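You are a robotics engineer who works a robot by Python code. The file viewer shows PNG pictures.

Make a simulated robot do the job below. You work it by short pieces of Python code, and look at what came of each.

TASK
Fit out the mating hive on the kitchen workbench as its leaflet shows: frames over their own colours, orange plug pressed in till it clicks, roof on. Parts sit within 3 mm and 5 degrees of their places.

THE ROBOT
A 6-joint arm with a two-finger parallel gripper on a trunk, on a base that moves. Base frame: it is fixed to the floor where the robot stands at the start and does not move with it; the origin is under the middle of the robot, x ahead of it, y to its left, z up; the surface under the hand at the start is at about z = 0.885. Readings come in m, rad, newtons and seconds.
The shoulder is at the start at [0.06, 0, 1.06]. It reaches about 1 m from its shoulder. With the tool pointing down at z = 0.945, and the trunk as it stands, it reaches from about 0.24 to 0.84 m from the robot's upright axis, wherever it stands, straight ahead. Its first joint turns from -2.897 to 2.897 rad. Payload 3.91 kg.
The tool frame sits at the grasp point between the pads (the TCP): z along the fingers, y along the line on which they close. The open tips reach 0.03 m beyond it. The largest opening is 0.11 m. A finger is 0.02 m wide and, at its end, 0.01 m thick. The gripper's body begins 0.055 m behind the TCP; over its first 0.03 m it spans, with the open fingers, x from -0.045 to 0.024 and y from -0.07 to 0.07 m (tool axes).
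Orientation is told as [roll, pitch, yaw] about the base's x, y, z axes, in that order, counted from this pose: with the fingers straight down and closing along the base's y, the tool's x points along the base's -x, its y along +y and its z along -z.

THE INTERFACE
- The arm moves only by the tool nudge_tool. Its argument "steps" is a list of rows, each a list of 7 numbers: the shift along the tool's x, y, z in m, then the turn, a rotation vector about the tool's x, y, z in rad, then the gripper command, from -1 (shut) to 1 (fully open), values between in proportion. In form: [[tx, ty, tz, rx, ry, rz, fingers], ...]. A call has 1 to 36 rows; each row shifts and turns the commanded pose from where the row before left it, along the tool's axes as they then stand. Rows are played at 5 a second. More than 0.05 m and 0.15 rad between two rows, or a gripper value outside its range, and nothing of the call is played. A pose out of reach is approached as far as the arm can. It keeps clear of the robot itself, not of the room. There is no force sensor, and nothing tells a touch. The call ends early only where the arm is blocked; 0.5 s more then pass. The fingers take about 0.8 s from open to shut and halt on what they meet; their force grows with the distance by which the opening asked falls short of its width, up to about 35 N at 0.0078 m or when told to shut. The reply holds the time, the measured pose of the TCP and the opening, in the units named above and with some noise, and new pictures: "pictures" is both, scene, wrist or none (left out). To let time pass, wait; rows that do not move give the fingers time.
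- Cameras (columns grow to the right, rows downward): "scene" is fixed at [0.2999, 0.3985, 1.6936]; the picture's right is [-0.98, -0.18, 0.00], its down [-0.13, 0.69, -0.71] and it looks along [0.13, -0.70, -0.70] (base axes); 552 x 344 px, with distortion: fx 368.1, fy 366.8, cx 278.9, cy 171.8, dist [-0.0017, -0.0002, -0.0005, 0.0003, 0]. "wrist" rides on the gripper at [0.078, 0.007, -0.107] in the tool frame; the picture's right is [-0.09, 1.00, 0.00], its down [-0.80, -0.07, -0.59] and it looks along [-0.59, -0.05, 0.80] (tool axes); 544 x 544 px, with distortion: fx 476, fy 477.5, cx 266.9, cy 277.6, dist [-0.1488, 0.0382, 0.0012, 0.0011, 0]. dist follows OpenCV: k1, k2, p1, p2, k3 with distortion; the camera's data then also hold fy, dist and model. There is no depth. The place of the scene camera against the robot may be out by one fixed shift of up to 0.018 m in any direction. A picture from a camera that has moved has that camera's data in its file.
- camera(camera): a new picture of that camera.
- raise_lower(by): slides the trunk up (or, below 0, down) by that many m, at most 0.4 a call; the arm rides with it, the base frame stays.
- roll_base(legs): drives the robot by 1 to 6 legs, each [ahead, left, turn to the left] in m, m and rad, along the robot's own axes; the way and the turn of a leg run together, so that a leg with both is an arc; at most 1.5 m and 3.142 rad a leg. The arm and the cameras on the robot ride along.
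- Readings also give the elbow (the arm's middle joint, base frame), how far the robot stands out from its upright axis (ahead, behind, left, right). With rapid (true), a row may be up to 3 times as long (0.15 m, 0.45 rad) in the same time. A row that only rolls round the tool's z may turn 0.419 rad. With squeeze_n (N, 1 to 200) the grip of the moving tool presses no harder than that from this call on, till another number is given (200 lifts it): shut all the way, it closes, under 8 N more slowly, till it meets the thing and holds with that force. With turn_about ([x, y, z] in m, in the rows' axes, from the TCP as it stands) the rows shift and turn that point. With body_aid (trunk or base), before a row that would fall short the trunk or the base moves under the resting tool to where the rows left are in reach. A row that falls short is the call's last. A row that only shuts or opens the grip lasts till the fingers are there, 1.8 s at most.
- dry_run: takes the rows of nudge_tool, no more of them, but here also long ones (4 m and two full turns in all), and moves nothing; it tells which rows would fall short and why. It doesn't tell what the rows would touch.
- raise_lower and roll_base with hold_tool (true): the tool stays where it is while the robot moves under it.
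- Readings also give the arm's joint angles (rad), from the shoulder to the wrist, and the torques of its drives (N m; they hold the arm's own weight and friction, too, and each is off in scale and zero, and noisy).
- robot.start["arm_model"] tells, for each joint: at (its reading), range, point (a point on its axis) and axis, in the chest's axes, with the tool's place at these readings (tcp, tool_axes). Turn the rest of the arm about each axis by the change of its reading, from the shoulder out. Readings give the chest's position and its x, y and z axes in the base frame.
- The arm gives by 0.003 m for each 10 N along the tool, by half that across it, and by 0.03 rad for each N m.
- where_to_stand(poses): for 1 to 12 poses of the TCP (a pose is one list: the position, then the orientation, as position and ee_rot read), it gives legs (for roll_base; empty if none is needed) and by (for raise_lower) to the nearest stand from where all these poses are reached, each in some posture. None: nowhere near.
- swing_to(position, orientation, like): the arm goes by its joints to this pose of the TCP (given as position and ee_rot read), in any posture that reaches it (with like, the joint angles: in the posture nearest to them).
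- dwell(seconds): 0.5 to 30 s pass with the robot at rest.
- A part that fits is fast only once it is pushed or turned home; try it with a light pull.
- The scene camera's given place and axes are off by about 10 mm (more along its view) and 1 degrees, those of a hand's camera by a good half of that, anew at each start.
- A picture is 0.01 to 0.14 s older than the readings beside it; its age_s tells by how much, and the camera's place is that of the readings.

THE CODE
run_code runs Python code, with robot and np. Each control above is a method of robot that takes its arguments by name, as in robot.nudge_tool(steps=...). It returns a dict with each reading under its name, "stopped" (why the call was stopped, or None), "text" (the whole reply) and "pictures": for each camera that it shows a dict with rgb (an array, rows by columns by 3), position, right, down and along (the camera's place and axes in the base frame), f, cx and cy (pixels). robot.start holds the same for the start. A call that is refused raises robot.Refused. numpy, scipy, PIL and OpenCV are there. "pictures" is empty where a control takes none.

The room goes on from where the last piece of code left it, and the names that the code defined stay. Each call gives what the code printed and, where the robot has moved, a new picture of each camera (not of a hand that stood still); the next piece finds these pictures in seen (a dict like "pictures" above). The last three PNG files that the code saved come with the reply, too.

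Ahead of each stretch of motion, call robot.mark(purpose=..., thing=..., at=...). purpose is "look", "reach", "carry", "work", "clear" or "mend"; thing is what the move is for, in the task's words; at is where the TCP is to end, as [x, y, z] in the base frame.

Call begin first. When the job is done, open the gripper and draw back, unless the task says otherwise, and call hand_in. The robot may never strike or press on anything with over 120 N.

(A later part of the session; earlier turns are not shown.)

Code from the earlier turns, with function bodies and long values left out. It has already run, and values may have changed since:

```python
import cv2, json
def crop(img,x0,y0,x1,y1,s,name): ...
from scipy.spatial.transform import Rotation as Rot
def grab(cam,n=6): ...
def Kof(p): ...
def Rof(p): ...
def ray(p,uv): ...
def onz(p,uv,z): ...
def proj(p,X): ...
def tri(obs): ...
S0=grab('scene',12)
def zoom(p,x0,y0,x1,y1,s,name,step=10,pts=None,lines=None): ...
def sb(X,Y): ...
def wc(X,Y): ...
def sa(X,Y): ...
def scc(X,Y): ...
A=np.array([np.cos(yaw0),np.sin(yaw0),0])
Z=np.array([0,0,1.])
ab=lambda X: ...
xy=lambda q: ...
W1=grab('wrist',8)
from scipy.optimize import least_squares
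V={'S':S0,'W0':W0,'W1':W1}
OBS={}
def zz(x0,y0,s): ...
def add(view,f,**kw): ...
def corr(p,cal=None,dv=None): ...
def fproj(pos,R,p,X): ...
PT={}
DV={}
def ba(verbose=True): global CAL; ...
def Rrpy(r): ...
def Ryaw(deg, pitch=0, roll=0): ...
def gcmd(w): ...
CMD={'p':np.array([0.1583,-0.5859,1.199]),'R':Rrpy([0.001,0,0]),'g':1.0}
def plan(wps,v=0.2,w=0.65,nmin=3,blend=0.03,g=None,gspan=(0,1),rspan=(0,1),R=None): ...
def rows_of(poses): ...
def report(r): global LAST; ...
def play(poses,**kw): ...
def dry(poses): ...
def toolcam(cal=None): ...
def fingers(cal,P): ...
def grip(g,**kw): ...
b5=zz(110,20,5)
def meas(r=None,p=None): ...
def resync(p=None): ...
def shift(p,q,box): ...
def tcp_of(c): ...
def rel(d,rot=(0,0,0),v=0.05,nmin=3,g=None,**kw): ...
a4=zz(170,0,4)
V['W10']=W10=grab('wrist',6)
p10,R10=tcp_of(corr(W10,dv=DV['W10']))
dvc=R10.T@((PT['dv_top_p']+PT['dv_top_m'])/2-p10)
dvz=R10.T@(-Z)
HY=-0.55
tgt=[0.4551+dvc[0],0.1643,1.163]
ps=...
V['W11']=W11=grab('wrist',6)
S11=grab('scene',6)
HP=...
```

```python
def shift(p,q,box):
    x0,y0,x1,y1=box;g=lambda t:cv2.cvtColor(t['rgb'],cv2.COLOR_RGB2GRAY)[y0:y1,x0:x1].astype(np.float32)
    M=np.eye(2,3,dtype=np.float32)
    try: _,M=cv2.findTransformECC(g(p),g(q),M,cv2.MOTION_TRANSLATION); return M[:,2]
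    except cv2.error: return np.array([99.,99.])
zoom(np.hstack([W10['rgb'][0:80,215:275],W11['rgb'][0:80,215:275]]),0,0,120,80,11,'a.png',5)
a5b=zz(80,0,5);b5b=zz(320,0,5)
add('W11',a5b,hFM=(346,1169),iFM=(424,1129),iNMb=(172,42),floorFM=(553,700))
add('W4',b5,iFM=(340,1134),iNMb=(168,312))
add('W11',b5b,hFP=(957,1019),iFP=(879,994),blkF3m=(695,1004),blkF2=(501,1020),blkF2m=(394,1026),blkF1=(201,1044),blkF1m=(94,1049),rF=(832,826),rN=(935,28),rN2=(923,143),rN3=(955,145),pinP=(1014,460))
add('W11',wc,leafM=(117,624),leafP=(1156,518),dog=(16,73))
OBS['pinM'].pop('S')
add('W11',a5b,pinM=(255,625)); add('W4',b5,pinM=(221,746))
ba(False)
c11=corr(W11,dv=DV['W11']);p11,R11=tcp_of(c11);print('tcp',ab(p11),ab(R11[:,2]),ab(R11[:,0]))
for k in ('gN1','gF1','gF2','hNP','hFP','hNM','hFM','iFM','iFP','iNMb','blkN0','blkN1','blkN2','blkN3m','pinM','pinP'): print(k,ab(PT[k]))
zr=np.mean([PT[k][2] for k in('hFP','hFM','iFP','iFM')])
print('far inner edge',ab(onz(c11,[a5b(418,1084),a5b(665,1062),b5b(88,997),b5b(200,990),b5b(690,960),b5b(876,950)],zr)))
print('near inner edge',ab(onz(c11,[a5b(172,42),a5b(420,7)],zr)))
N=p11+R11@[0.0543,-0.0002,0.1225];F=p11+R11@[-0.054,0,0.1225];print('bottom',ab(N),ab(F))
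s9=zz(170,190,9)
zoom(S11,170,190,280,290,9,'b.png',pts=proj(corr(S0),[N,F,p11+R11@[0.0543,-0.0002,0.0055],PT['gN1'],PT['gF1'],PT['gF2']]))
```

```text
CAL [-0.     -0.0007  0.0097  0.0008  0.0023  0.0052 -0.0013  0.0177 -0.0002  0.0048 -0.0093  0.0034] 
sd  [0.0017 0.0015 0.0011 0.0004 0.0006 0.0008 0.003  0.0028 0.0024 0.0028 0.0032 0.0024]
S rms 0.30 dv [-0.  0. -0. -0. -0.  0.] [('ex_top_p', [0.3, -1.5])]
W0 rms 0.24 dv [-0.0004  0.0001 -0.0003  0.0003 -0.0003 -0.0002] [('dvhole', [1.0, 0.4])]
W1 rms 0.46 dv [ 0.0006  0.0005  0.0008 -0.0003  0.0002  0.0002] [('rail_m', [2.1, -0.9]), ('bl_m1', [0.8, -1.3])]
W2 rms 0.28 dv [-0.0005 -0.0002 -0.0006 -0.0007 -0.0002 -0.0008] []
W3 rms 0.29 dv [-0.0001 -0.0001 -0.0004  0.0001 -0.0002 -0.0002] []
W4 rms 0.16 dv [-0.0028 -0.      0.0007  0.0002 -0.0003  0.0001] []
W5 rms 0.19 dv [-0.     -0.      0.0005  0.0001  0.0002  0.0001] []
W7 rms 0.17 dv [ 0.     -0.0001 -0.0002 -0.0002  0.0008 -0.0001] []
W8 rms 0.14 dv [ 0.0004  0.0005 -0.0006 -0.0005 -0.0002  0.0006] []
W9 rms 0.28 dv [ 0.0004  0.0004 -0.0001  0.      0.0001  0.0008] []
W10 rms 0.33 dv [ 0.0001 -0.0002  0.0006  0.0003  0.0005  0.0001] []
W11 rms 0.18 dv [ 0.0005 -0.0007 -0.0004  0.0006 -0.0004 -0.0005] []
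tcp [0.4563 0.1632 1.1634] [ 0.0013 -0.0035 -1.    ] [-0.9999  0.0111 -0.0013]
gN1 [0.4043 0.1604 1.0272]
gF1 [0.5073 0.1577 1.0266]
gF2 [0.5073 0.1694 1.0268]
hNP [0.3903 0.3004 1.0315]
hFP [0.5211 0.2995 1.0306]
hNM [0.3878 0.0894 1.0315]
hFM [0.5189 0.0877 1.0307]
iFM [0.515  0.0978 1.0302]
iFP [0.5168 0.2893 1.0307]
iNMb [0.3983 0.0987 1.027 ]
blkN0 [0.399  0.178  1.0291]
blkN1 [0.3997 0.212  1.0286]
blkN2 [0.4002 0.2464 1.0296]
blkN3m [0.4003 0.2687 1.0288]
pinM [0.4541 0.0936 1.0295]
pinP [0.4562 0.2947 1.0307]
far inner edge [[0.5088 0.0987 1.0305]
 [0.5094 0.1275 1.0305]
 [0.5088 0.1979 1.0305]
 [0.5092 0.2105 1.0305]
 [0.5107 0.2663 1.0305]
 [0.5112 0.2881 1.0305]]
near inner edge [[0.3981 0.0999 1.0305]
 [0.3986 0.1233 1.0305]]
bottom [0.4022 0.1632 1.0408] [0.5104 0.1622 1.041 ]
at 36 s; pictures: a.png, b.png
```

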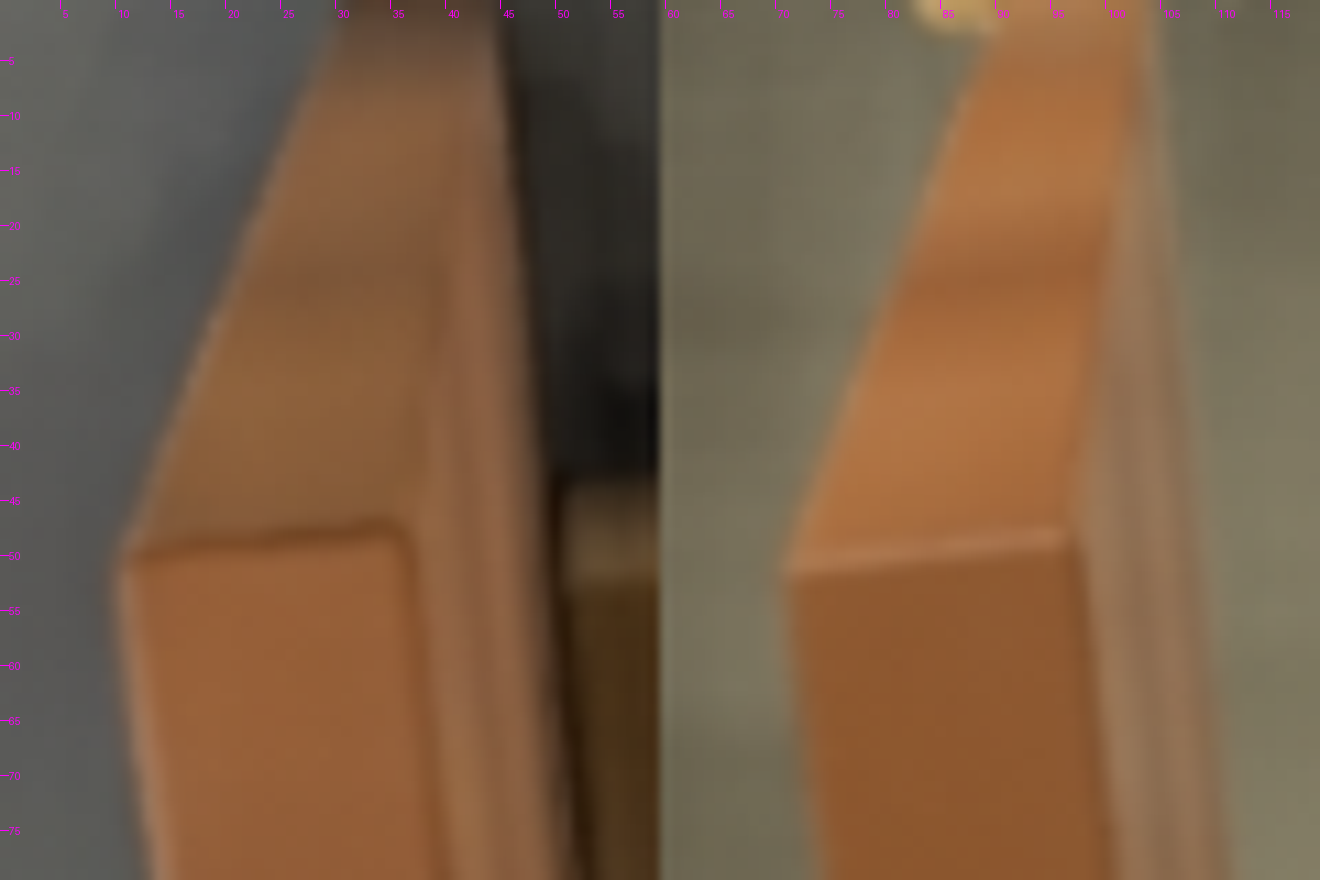

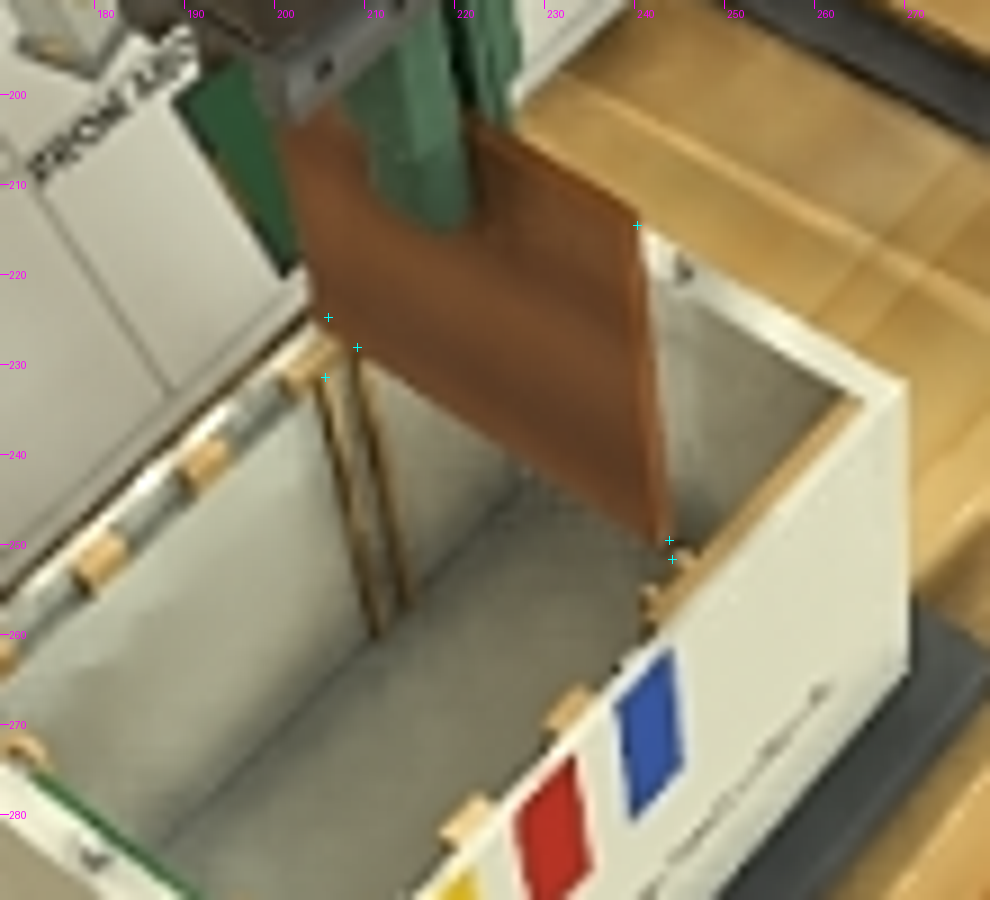

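```python
def gray(p): return p['rgb'].astype(np.float32)
def track(refs,new,names=None,h=7,sr=7,thr=0.85):
    cn=corr(new);out={}
    for k in (names or PT):
        for rv in refs:
            if rv not in OBS[k] or k not in PT: continue
            cr=corr(V[rv],dv=DV[rv]);X=onz(cr,OBS[k][rv],PT[k][2]);u=proj(cn,X)
            if ((X-cn['position'])@cn['along'])<0.03 or not(h+sr+1<u[0]<543-h-sr and h+2<u[1]<335): continue
            gx,gy=np.meshgrid(np.arange(-h,h+1),np.arange(-h,h+1));G=np.c_[gx.ravel(),gy.ravel()]+u
            m=proj(cr,onz(cn,G,X[2])).astype(np.float32).reshape(2*h+1,2*h+1,2)
            T=cv2.remap(gray(V[rv]),m[...,0],m[...,1],cv2.INTER_CUBIC,borderMode=cv2.BORDER_REPLICATE)
            I=cv2.getRectSubPix(gray(new),(2*(h+sr)+1,)*2,tuple(map(float,u)))
            T=cv2.resize(T,None,fx=4,fy=4,interpolation=cv2.INTER_CUBIC);I=cv2.resize(I,None,fx=4,fy=4,interpolation=cv2.INTER_CUBIC)
            M=cv2.matchTemplate(I,T,cv2.TM_CCOEFF_NORMED);_,mx,_,(x,y)=cv2.minMaxLoc(M)
            if mx>thr and 0<x<8*sr and 0<y<8*sr: out[k]=(X,u+np.array([x,y])/4-sr,mx);break
    return out
def locate(new,refs,names=None,**kw):
    t=track(refs,new,names,**kw);X=np.array([v[0] for v in t.values()]);U=np.array([v[1] for v in t.values()])
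    def res(dv): return np.r_[((proj(corr(new,dv=dv),X)-U)/0.35).ravel(),dv/np.array([.0015]*3+[.001]*3)]
    s=least_squares(res,np.zeros(6),loss='cauchy',f_scale=1.5,x_scale=1e-3);c=corr(new,dv=s.x);e=proj(c,X)-U
    print('tracked',len(t),'median err %.2f'%np.median(np.linalg.norm(e,axis=1)),'dv',s.x,[(k,np.round(x,1).tolist()) for k,x in zip(t,e) if np.abs(x).max()>1])
    return c,s.x,t
ps=rel([-0.0017,0.0013,-0.007],rot=(0.001,0,0.001))
robot.mark(purpose='carry',thing='brown divider (leaflet step 3)',at=ps[-1][0].tolist())
r=play(ps)
W12=grab('wrist',6)
c,dv,t=locate(W12,['W11']);p,R=tcp_of(c);print(ab(p),ab(R[:,2]),ab(R[:,0]))
print('bottom',ab(p+R@[0.0543,-0.0002,0.1225]),ab(p+R@[-0.054,0,0.1225]))
zoom(W12,200,0,320,100,8,'a.png')
```

```text
t 36.8 stopped None tcp(ab) [0.4543 0.1647 1.1558] err mm [ 0.7628 -0.8891 -0.2   ] rot err [-0.001  -0.001  -0.0029] w 0.0052
  q [-0.443, 0.449, 0.0, 1.283, -0.002, 1.408, 0.904] tau [0.84, -18.4, 1.11, -9.1, -1.13, -0.05, -0.12] trunk [-0.475, 0.065]
tracked 18 median err 0.16 dv [-0.0008 -0.0002  0.0001  0.0003 -0.0014 -0.0005] []
[0.4541 0.165  1.1562] [ 0.0014 -0.0028 -1.    ] [-0.9999  0.0111 -0.0014]
bottom [0.4    0.165  1.0336] [0.5083 0.164  1.0338]
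at 37 s; pictures: scene, wrist, a.png
```

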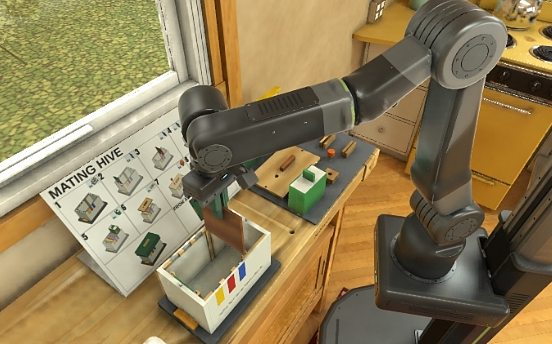

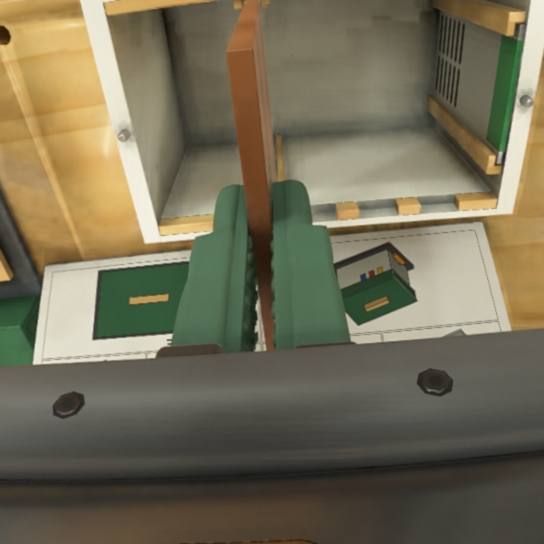

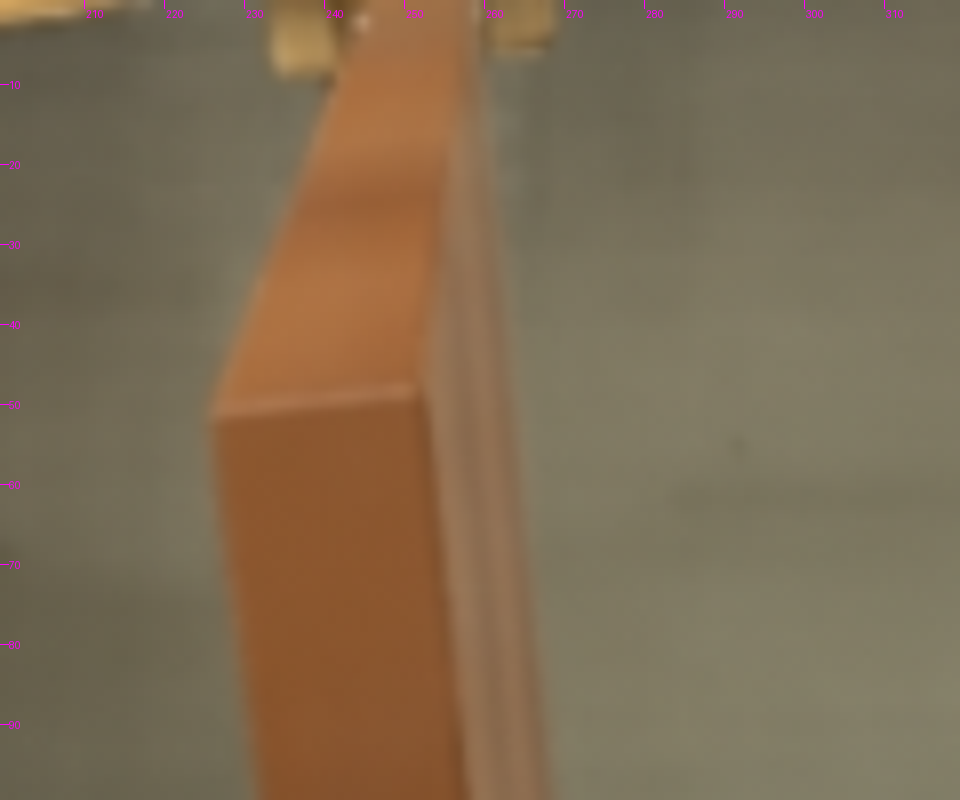

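```python
robot.mark(purpose='carry',thing='brown divider (leaflet step 3)',at=(CMD['p']+[0,0,-0.1255]).tolist())
r=play(rel([0.0002,-0.0002,-0.018],v=0.035))
W13=grab('wrist',3)
sh=shift(W12,W13,(232,38,256,62));print(sh)
if np.abs(sh).max()<1.2 and abs(r['position'][2]-CMD['p'][2])<0.003:
    r=play(rel([0,0,-0.1075],v=0.08))
W13=grab('wrist',6);S13=grab('scene',6)
print(shift(W12,W13,(232,38,256,62)))
zoom(W13,0,0,544,380,2.4,'a.png',20);zoom(S13,170,190,280,290,9,'b.png')
```

```text
t 37.9 stopped None tcp(ab) [0.454  0.1647 1.1391] err mm [ 0.2491 -0.729   1.1   ] rot err [-0.001   0.001  -0.0029] w 0.0052
  q [-0.44, 0.463, 0.0, 1.314, 0.0, 1.365, 0.901] tau [0.55, -17.6, 1.05, -9.12, -1.28, -0.15, -0.04] trunk [-0.475, 0.065]
[ 1.0003 -0.0436]
t 40.2 stopped None tcp(ab) [0.4538 0.1666 1.0337] err mm [0.0091 1.1531 3.2   ] rot err [-0.001  -0.001  -0.0029] w 0.0052
  q [-0.442, 0.576, 0.0, 1.47, -0.002, 1.096, 0.904] tau [-0.16, -15.57, 1.1, -6.23, -0.68, -0.11, -0.01] trunk [-0.475, 0.065]
[99. 99.]
at 40 s; pictures: scene, wrist, a.png, b.png
```

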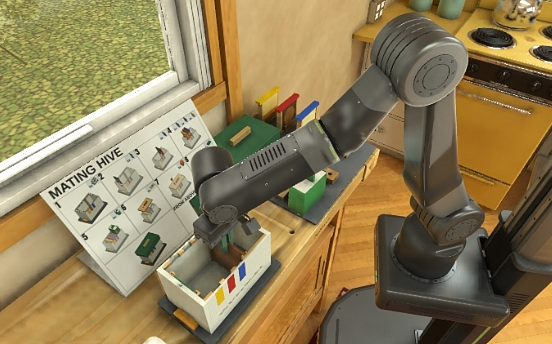

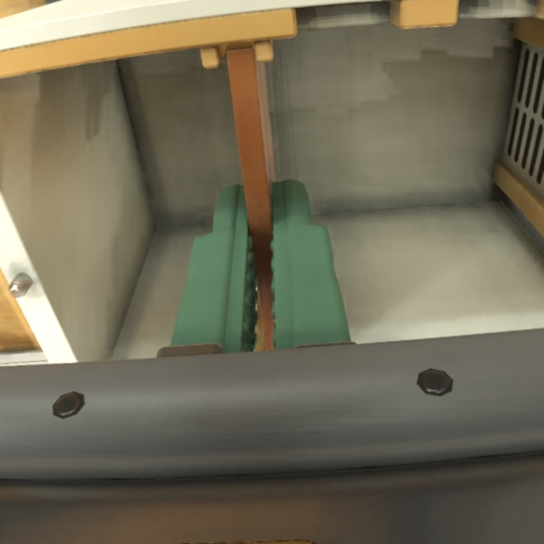

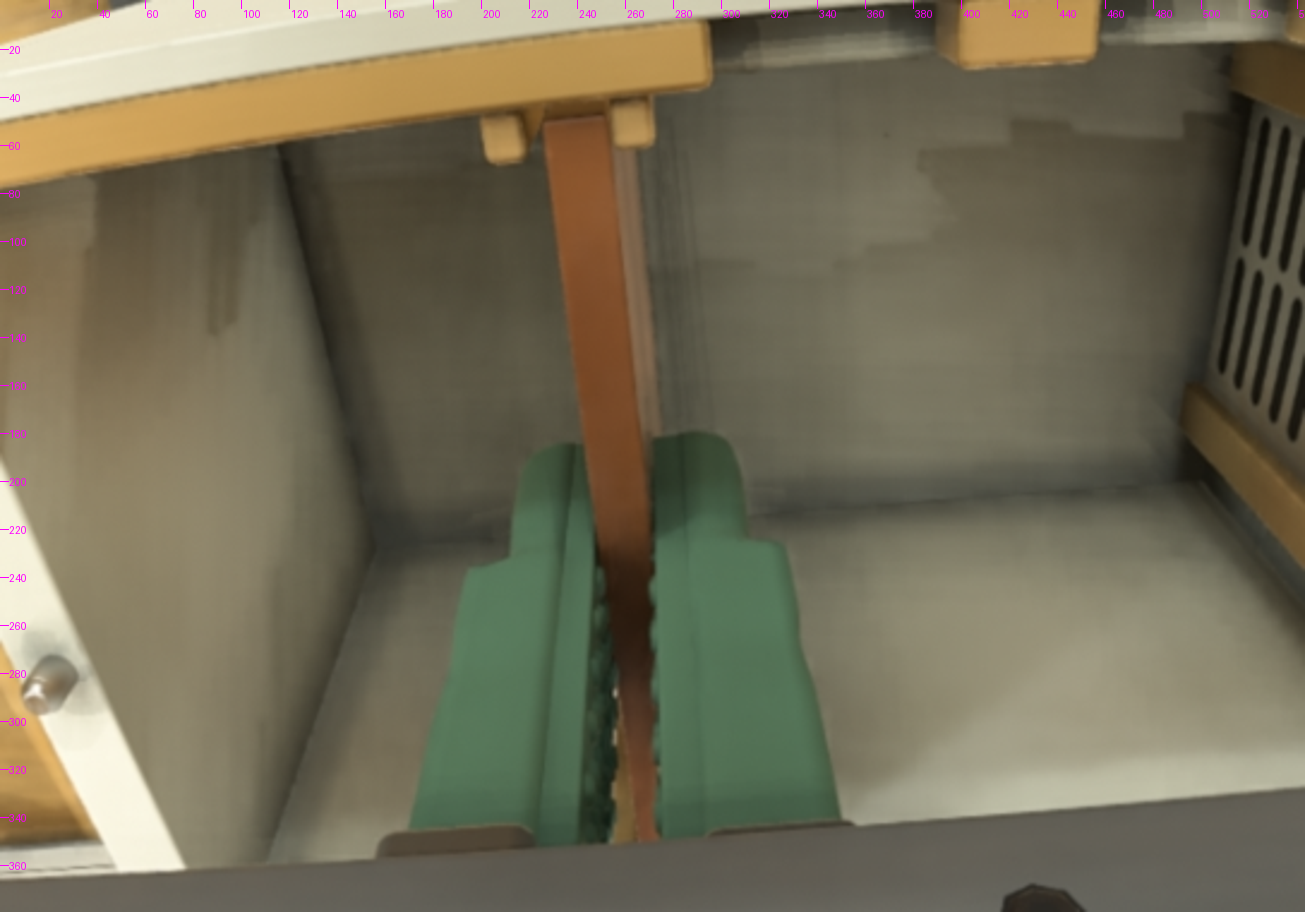

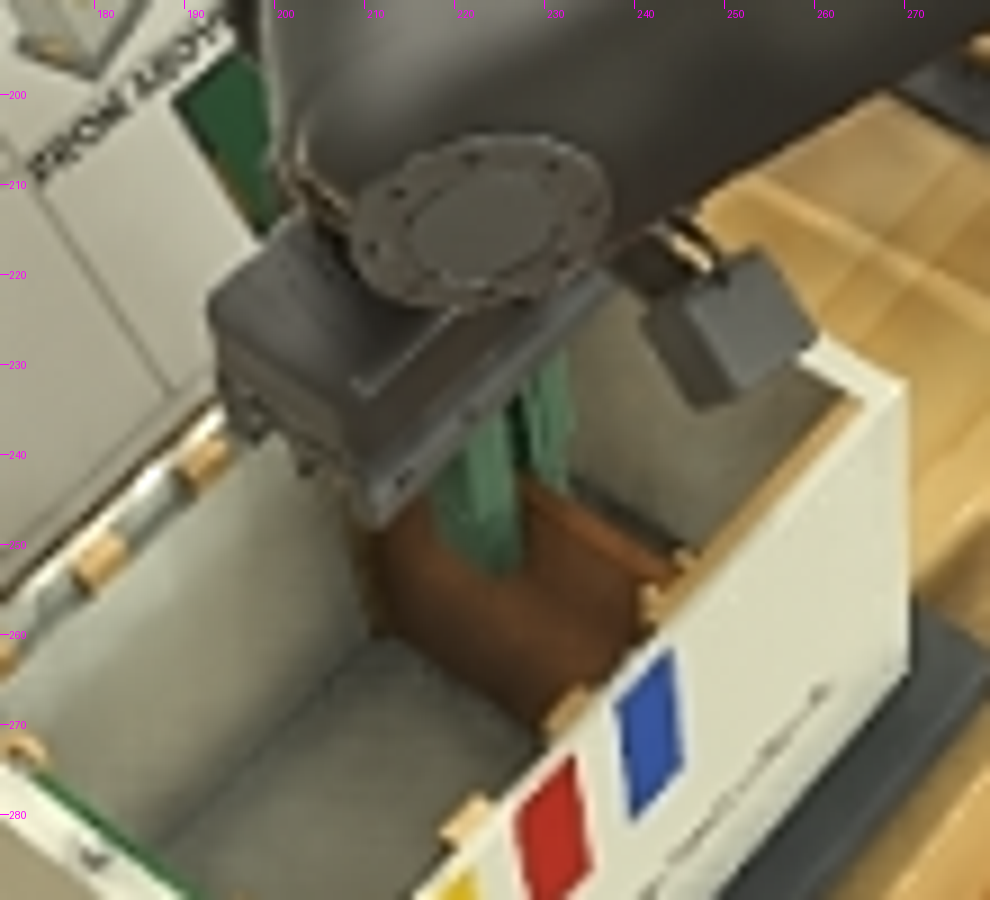

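```python
V['W13']=W13
robot.mark(purpose='clear',thing='brown divider (leaflet step 3)',at=xy([0.454,0.165,1.1]).tolist())
ps0=[(CMD['p']+[0,0,0.001],CMD['R'].copy(),gcmd(0.03))]
r=play(ps0)
tgt=[0.600,-0.4038,1.065]
robot.mark(purpose='reach',thing='blue frame',at=xy(tgt).tolist())
p0=ab(CMD['p'])
ps=plan([[p0[0],p0[1],1.115],[0.52,-0.05,1.125],[0.595,-0.35,1.115],tgt],v=0.22,R=Ryaw(-90),rspan=(0.12,0.9),blend=0.045,g=gcmd(0.045),gspan=(0.15,0.6))
dry(ps)
r=play(ps)
V['W14']=W14=grab('wrist',6);S14=grab('scene',8)
zoom(W14,0,0,544,380,2.4,'a.png',20,pts=[proj(corr(W14),PT[k]) for k in('bl_m1','bl_m2','bl_p1','drail')]);zoom(S14,140,190,300,344,7,'b.png')
```

```text
t 41.2 stopped None tcp(ab) [0.4539 0.1652 1.0308] err mm [ 0.1223 -0.2351 -0.7   ] rot err [-0.001  -0.001  -0.0029] w 0.0298
  q [-0.44, 0.576, 0.0, 1.475, -0.002, 1.091, 0.902] tau [-0.16, -18.52, 1.31, -8.0, -1.13, 0.09, -0.03] trunk [-0.475, 0.065]
19 every row is in reach
t 46.1 stopped None tcp(ab) [ 0.6006 -0.4032  1.0657] err mm [0.581  0.5575 0.7   ] rot err [ 0.003  -0.001  -0.0047] w 0.0452
  q [0.756, 0.656, 0.0, 1.23, 0.003, 1.251, 1.265] tau [0.15, -21.72, 1.09, -8.32, -1.15, 0.04, -0.03] trunk [-0.475, 0.065]
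at 46 s; pictures: scene, wrist, a.png, b.png
```

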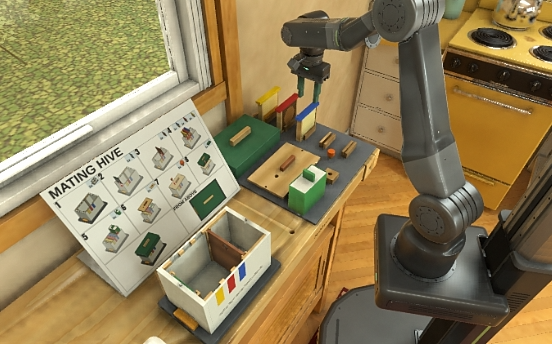

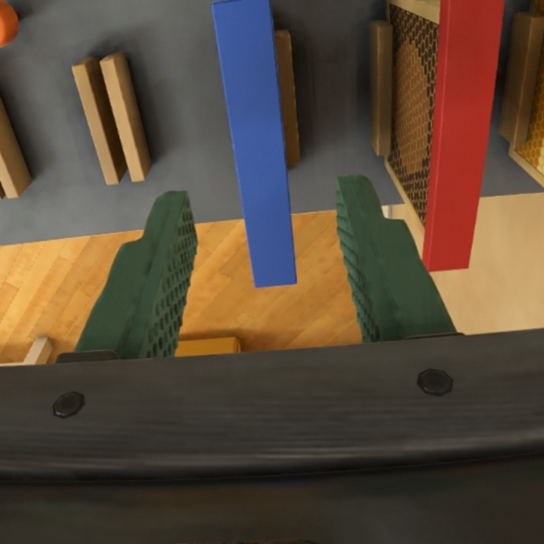

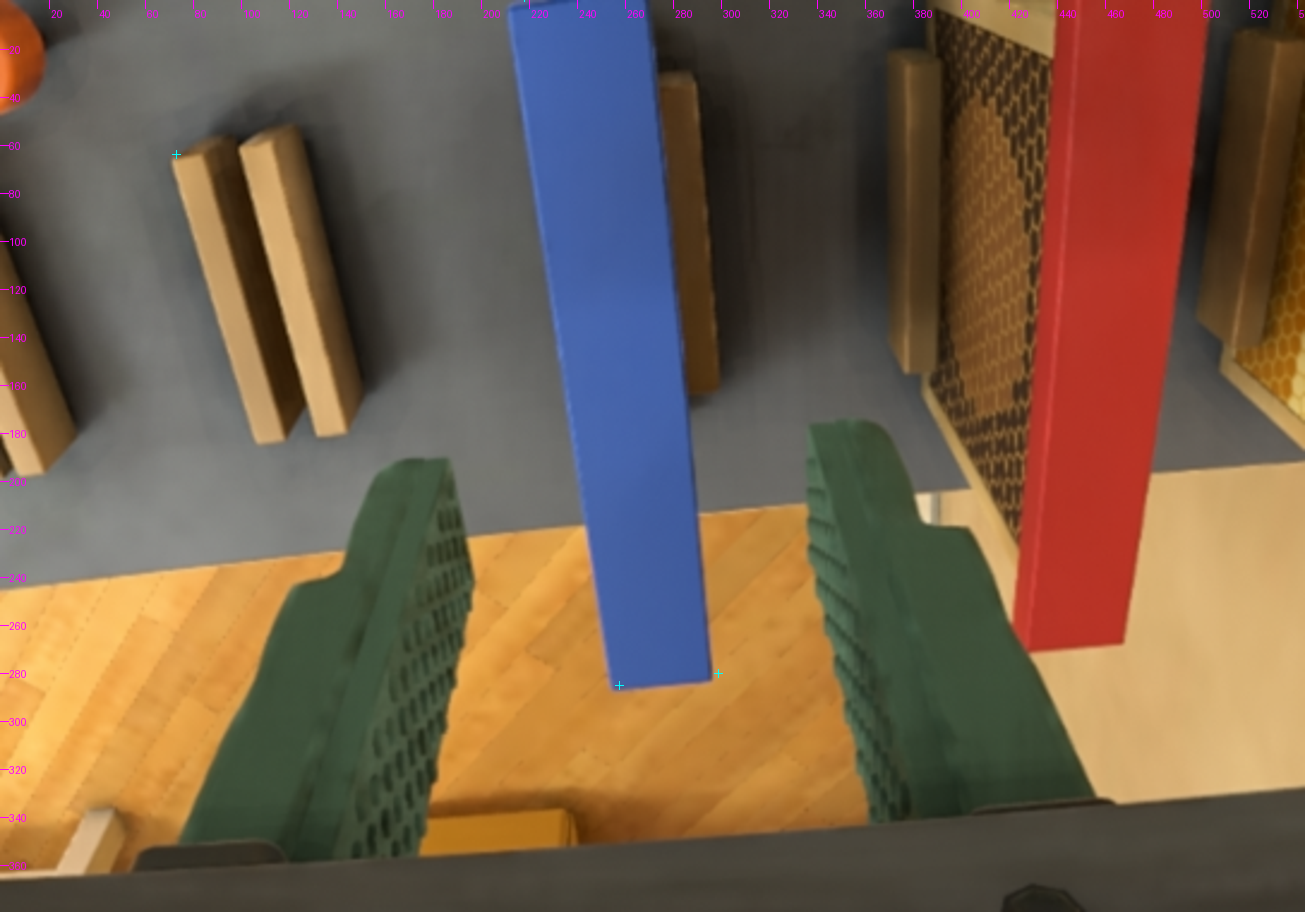

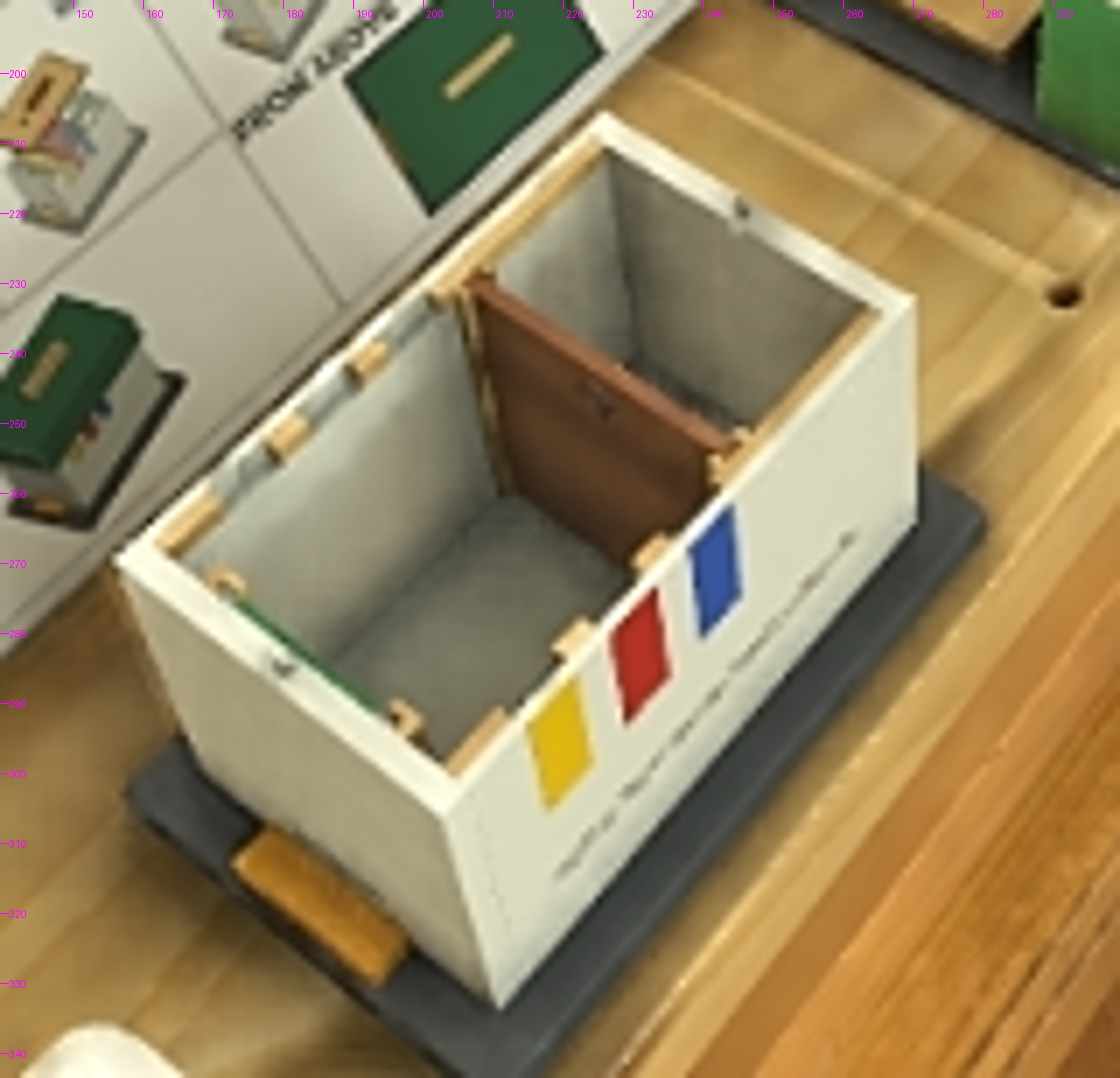

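```python
zoom(W1,160,230,320,360,7,'a.png');zoom(S14,245,80,325,150,13,'b.png',5);zoom(W14,190,0,544,300,3.4,'c.png')
```

```text
at 46 s; pictures: a.png, b.png, c.png
```

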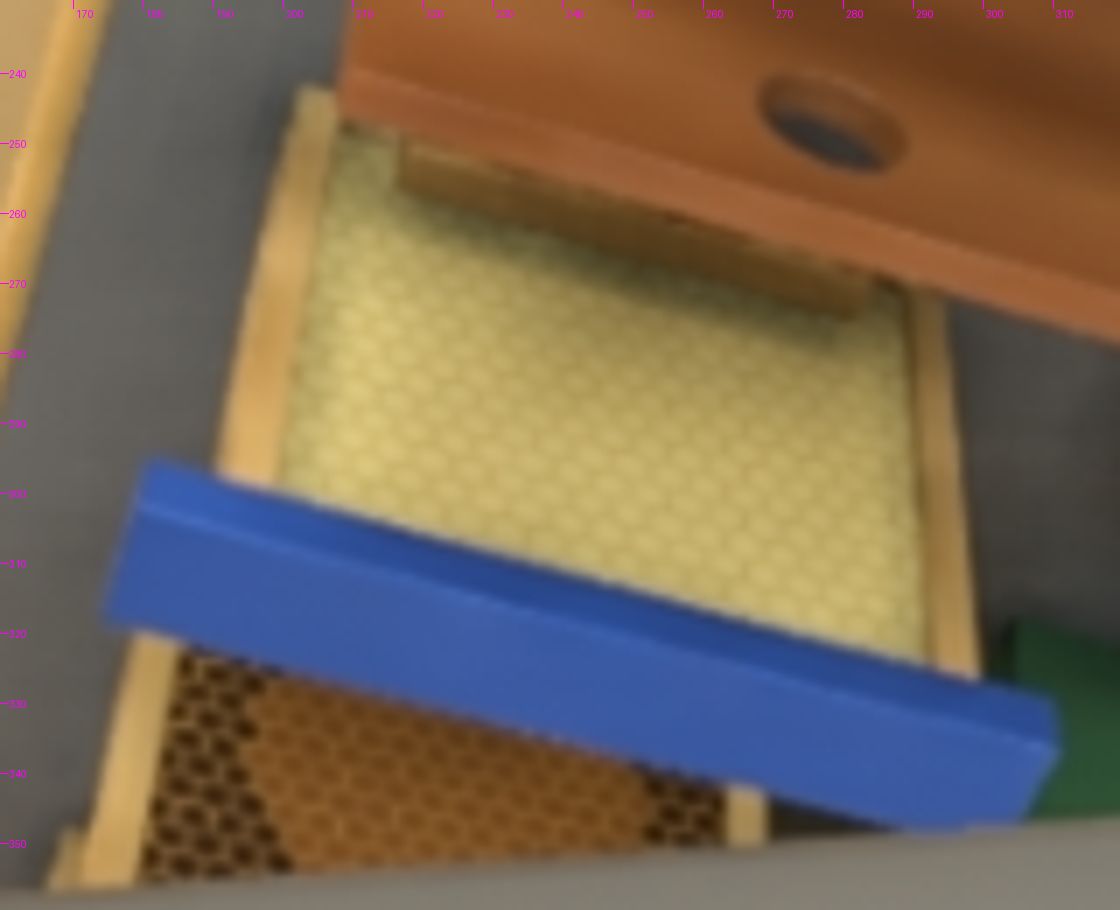

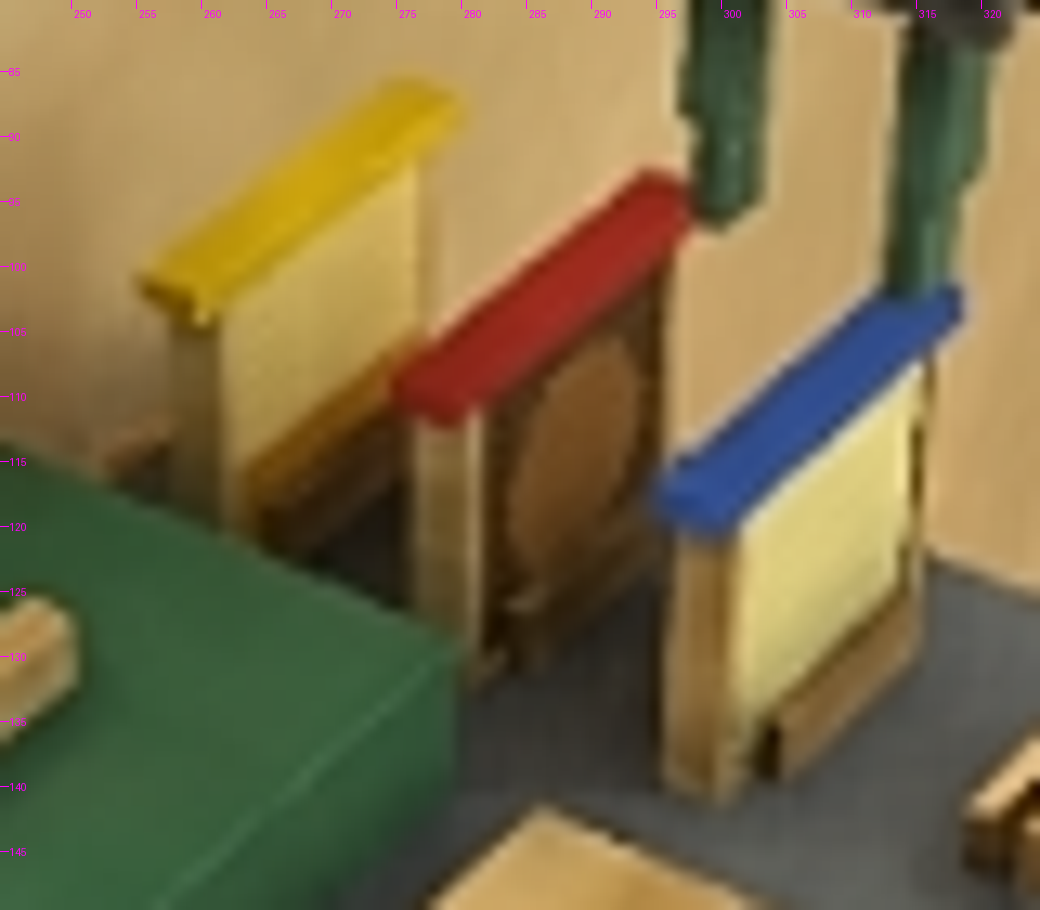

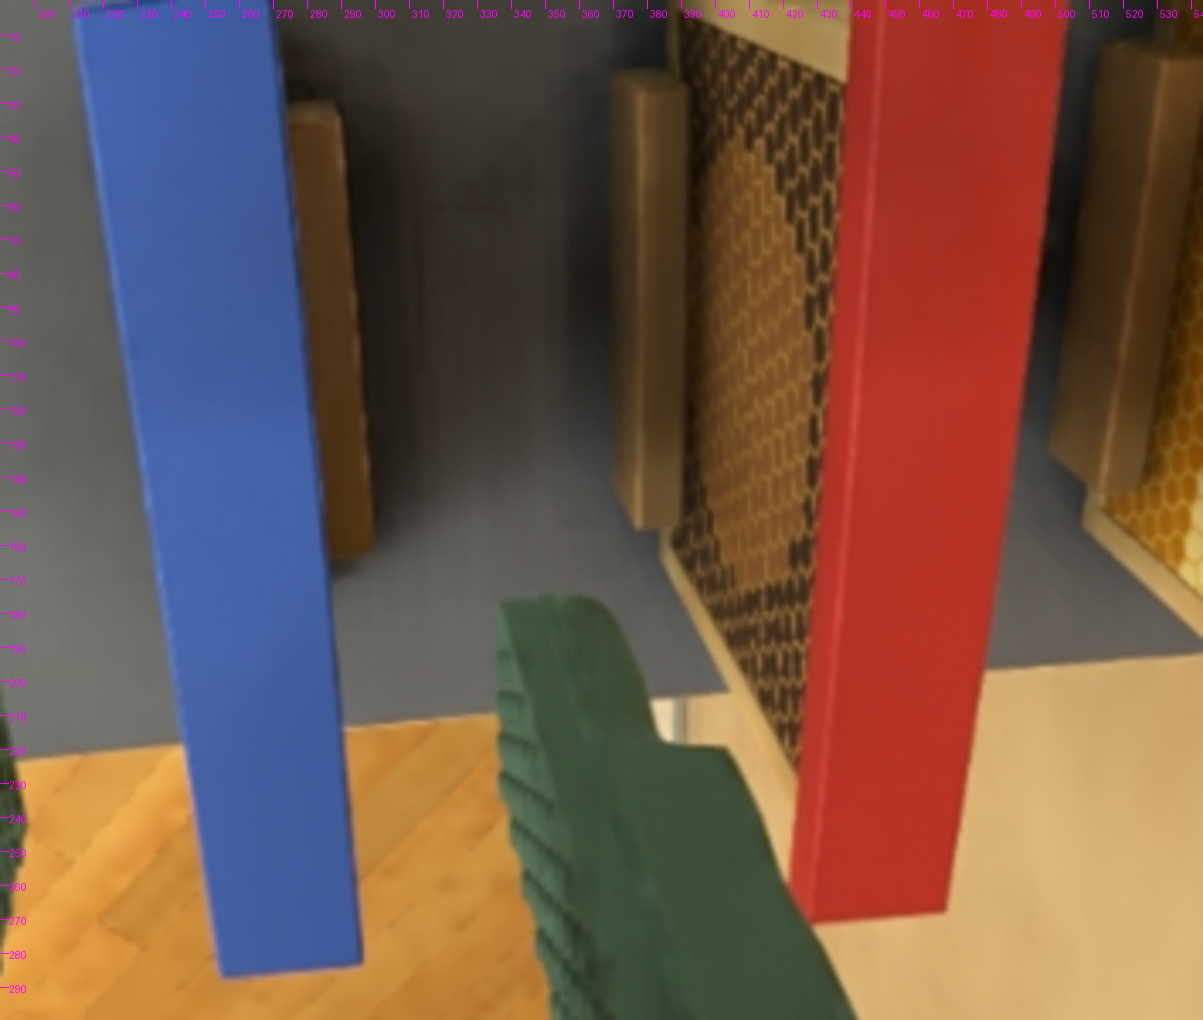

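```python
a7b=zz(160,230,7);s13=zz(245,80,13);c34=zz(190,0,3.4)
add('W1',a7b,bl_m1=(137,507),bl_m2=(101,620),bl_p1=(1060,752),bl_mlow=(149,455),bl_foot=(301,87))
add('W14',c34,bl_m1=(222,979),bl_m2=(364,964),bl_p1=(73,12),rd_m1=(810,924),rd_m2=(946,911))
add('W14',wc,drail=(172,160),drail_m=(257,445))
add('W9',wc,bl_mlow=(1028,602),drail_m=(601,389))
add('S',s13,rd_m1=(698,188),rd_m2=(652,168),ye_m1=(463,96),ye_m2=(412,73))
ba(False)
for k in ('bl_m1','bl_m2','bl_p1','bl_mlow','rd_m1','rd_m2'): print(k,ab(PT[k]))
zt=np.mean([PT[k][2] for k in('bl_m1','bl_m2','bl_p1')])
c14=corr(W14,dv=DV['W14']);p14,R14=tcp_of(c14);print('tcp',ab(p14),ab(R14[:,2]),ab(R14[:,0]))
print('blue',ab(onz(c14,[c34(222,979),c34(364,964),c34(73,12),c34(272,5)],zt)))
print('red',ab(onz(c14,[c34(810,924),c34(946,911),c34(883,5),c34(1069,5)],zt)))
c1=corr(W1,dv=DV['W1'])
def ona(p,uv,a,ax=A):
    d=ray(p,uv);t=(a-p['position']@ax)/(d@ax);return np.squeeze(p['position']+d*t[:,None])
print('side',ab(ona(c1,[a7b(216,472),a7b(301,87),a7b(983,680),a7b(946,297),a7b(149,455),a7b(1056,703)],ab(PT['bl_m1'])[0])))
print('yellow',ab(onz(corr(S0),[s13(463,96),s13(412,73),s13(137,281),s13(197,301)],zt)))
print('red S',ab(onz(corr(S0),[s13(698,188),s13(652,168),s13(392,378),s13(445,402)],zt)))
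```

```text
CAL [-0.0003 -0.0016  0.0093  0.001   0.0023  0.0053  0.0001  0.0182  0.0003  0.0044 -0.0082  0.0038] 
sd  [0.0016 0.0014 0.0011 0.0004 0.0006 0.0008 0.0029 0.0027 0.0023 0.0028 0.0031 0.0023]
S rms 0.31 dv [-0.  0. -0. -0. -0.  0.] [('ex_top_p', [0.3, -1.6])]
W0 rms 0.25 dv [-0.0005  0.0001 -0.0002  0.0003 -0.0003 -0.0001] [('dvhole', [1.0, 0.4])]
W1 rms 0.40 dv [ 0.0005  0.0003  0.0011 -0.0003  0.0004  0.0005] [('rail_m', [2.3, -0.9])]
W2 rms 0.29 dv [-0.0007 -0.0003 -0.0006 -0.0007 -0.0002 -0.0007] []
W3 rms 0.26 dv [-0.0002 -0.0001 -0.0003  0.0001 -0.0003 -0.0002] []
W4 rms 0.16 dv [-0.0028 -0.0001  0.0007  0.0002 -0.0003  0.0001] []
W5 rms 0.19 dv [-0.     -0.      0.0005  0.0001  0.0002  0.0001] []
W7 rms 0.17 dv [-0.     -0.0001 -0.0003 -0.0002  0.0006 -0.0001] []
W8 rms 0.14 dv [ 0.0004  0.0005 -0.0006 -0.0005 -0.0003  0.0006] []
W9 rms 0.24 dv [ 0.0003  0.0006 -0.0006 -0.0003  0.      0.0005] []
W10 rms 0.33 dv [ 0.0001 -0.0001  0.0005 -0.      0.0004  0.0002] []
W11 rms 0.18 dv [ 0.0005 -0.0007 -0.0004  0.0006 -0.0004 -0.0005] []
W14 rms 0.07 dv [ 0.0005 -0.0005  0.0002  0.0009  0.0003 -0.0004] []
bl_m1 [ 0.5898 -0.4644  0.9952]
bl_m2 [ 0.6093 -0.4643  0.9947]
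bl_p1 [ 0.5886 -0.3442  0.9957]
bl_mlow [ 0.59   -0.4645  0.9852]
rd_m1 [ 0.6699 -0.4625  0.9965]
rd_m2 [ 0.6898 -0.464   0.9942]
tcp [ 0.6004 -0.4033  1.0661] [ 0.0017  0.0054 -1.    ] [0.0016 1.     0.0054]
blue [[ 0.5898 -0.4645  0.9952]
 [ 0.6093 -0.4639  0.9952]
 [ 0.5885 -0.3442  0.9952]
 [ 0.6081 -0.3457  0.9952]]
red [[ 0.6703 -0.4635  0.9952]
 [ 0.6894 -0.4632  0.9952]
 [ 0.669  -0.3501  0.9952]
 [ 0.6885 -0.3508  0.9952]]
side [[ 0.5898 -0.4559  0.9847]
 [ 0.5898 -0.4545  0.8955]
 [ 0.5898 -0.3537  0.9842]
 [ 0.5898 -0.354   0.8999]
 [ 0.5898 -0.4644  0.985 ]
 [ 0.5898 -0.3434  0.9849]]
yellow [[ 0.7493 -0.4629  0.9952]
 [ 0.7674 -0.4643  0.9952]
 [ 0.7657 -0.3392  0.9952]
 [ 0.7476 -0.3411  0.9952]]
red S [[ 0.6724 -0.4626  0.9952]
 [ 0.6877 -0.4635  0.9952]
 [ 0.6868 -0.3429  0.9952]
 [ 0.6699 -0.3423  0.9952]]
at 46 s; pictures: none, as the robot has not moved
```

```python
tgt=[0.5987,-0.4046,1.017]
robot.mark(purpose='reach',thing='blue frame',at=xy(tgt).tolist())
ps=plan([tgt],v=0.08,g=gcmd(0.036),R=Rot.from_rotvec(xy([-0.003,0,0.011])).as_matrix()@CMD['R'])
ps.append((ps[-1][0],ps[-1][1],-1.0))
r=play(ps)
W15=grab('wrist',6)
c,dv,t=locate(W15,['W14']);p,R=tcp_of(c);print(ab(p),ab(R[:,2]),ab(R[:,0]))
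zoom(W15,170,0,350,300,4,'a.png')
```

```text
t 48.3 stopped None tcp(ab) [ 0.5992 -0.4036  1.0159] err mm [ 0.4894  1.0207 -1.1   ] rot err [0.004  0.     0.0003] w 0.0188
  q [0.757, 0.71, 0.0, 1.29, 0.002, 1.14, 1.25] tau [0.6, -22.7, 1.22, -7.94, -1.14, 0.04, -0.05] trunk [-0.475, 0.065]
tracked 3 median err 0.31 dv [-0.0018  0.0003  0.0047 -0.0006  0.001   0.0006] []
[ 0.5992 -0.4036  1.0165] [-0.002   0.0034 -1.    ] [-0.0175  0.9998  0.0034]
at 48 s; pictures: scene, wrist, a.png
```

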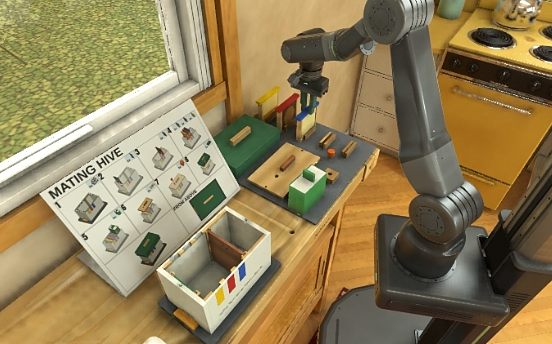

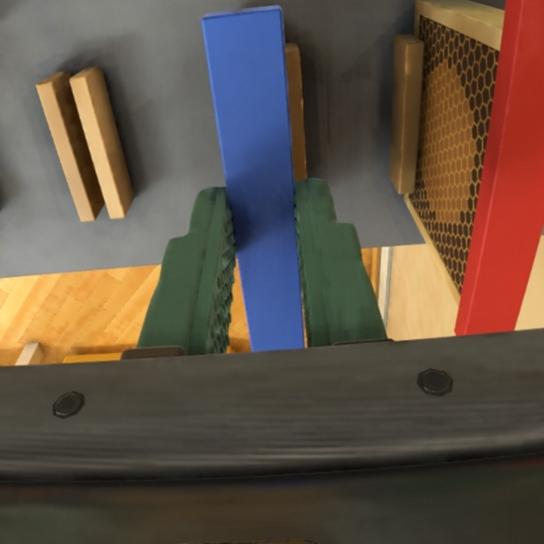

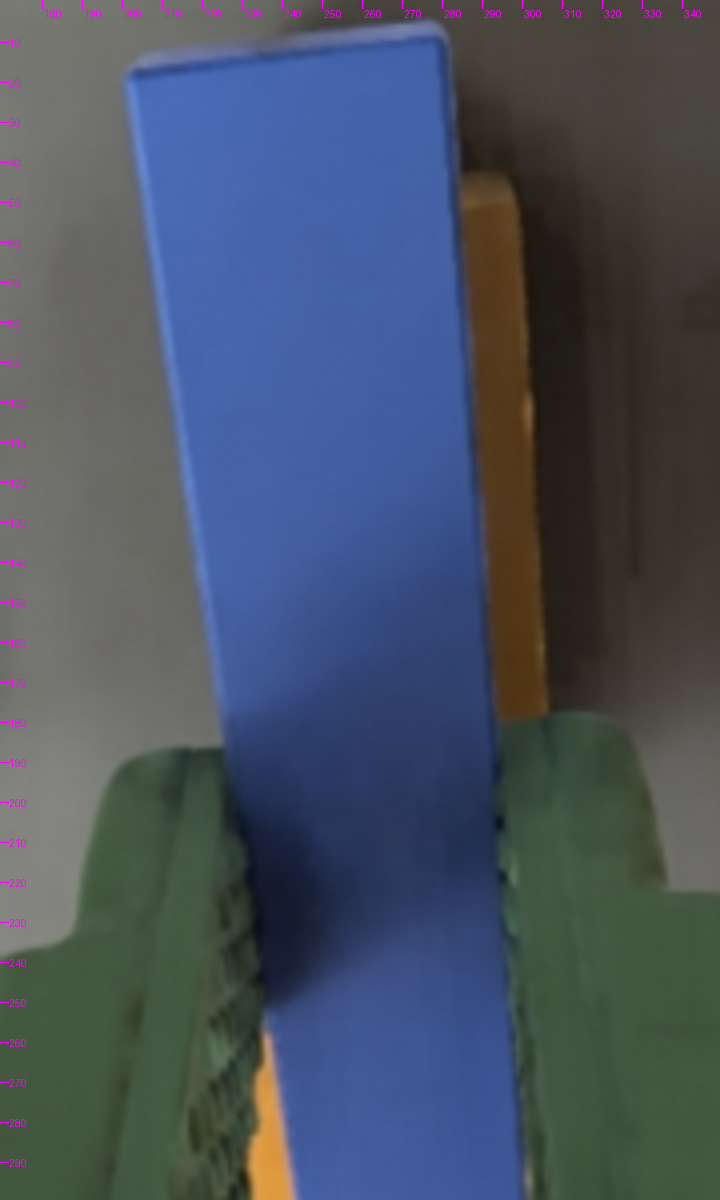

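```python
tc=toolcam();e=onz(tc,[a4(128,73),a4(443,36)],0.0212);print(e)
fx=e[:,0].mean()-0.06;print(fx)
for k in ('blkN0','blkN1m','blkN1','blkN2m','blkN2','blkN3m','blkF0','blkF1m','blkF1','blkF2m','blkF2','blkF3m'): print(k,ab(PT[k]))
tgt=[0.4546+fx,0.1886,1.165]
robot.mark(purpose='carry',thing='blue frame',at=xy(tgt).tolist())
p0=ab(CMD['p'])
ps=plan([[p0[0],p0[1],1.16],[0.56,-0.25,1.19],[tgt[0],tgt[1],1.19],tgt],v=0.2,R=Ryaw(HY),rspan=(0.2,0.88),blend=0.05)
dry(ps)
r=play(ps)
W16=grab('wrist',6);S16=grab('scene',6)
c,dv,t=locate(W16,['W11']);p,R=tcp_of(c);print(ab(p),ab(R[:,2]),ab(R[:,0]))
zoom(W16,170,0,350,300,4,'a.png')
fr=[p+R@[fx+sx*0.0505,sy*0.01,zz_] for sx in(-1,1) for sy in(-1,1) for zz_ in(0.031,0.123)]
zoom(S16,160,190,280,300,9,'b.png',pts=proj(corr(S0),fr))
```

```text
[[ 0.0596 -0.0094  0.0212]
 [ 0.0597  0.0099  0.0212]]
-0.0003266165591958442
blkN0 [0.3992 0.1779 1.0292]
blkN1m [0.3997 0.1999 1.0288]
blkN1 [0.3998 0.212  1.0287]
blkN2m [0.4002 0.2343 1.0287]
blkN2 [0.4004 0.2464 1.0296]
blkN3m [0.4005 0.2686 1.0288]
blkF0 [0.5145 0.1776 1.0312]
blkF1m [0.5166 0.1986 1.0289]
blkF1 [0.5164 0.2107 1.0297]
blkF2m [0.5169 0.233  1.029 ]
blkF2 [0.5168 0.2452 1.0299]
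blkF3m [0.5163 0.2671 1.0307]
22 every row is in reach
t 53.7 stopped None tcp(ab) [0.4548 0.1872 1.165 ] err mm [ 0.5581 -1.4442  0.    ] rot err [-0.002  -0.002  -0.0009] w 0.0188
  q [-0.468, 0.478, 0.0, 1.213, -0.002, 1.449, 0.927] tau [0.5, -18.95, 1.06, -9.23, -1.12, -0.04, -0.09] trunk [-0.475, 0.065]
tracked 17 median err 0.17 dv [-0.0005 -0.0019 -0.0011 -0.0001  0.0001 -0.0003] []
[0.4554 0.1868 1.1659] [ 0.0024 -0.0026 -1.    ] [-0.9999  0.0101 -0.0024]
at 54 s; pictures: scene, wrist, a.png, b.png
```

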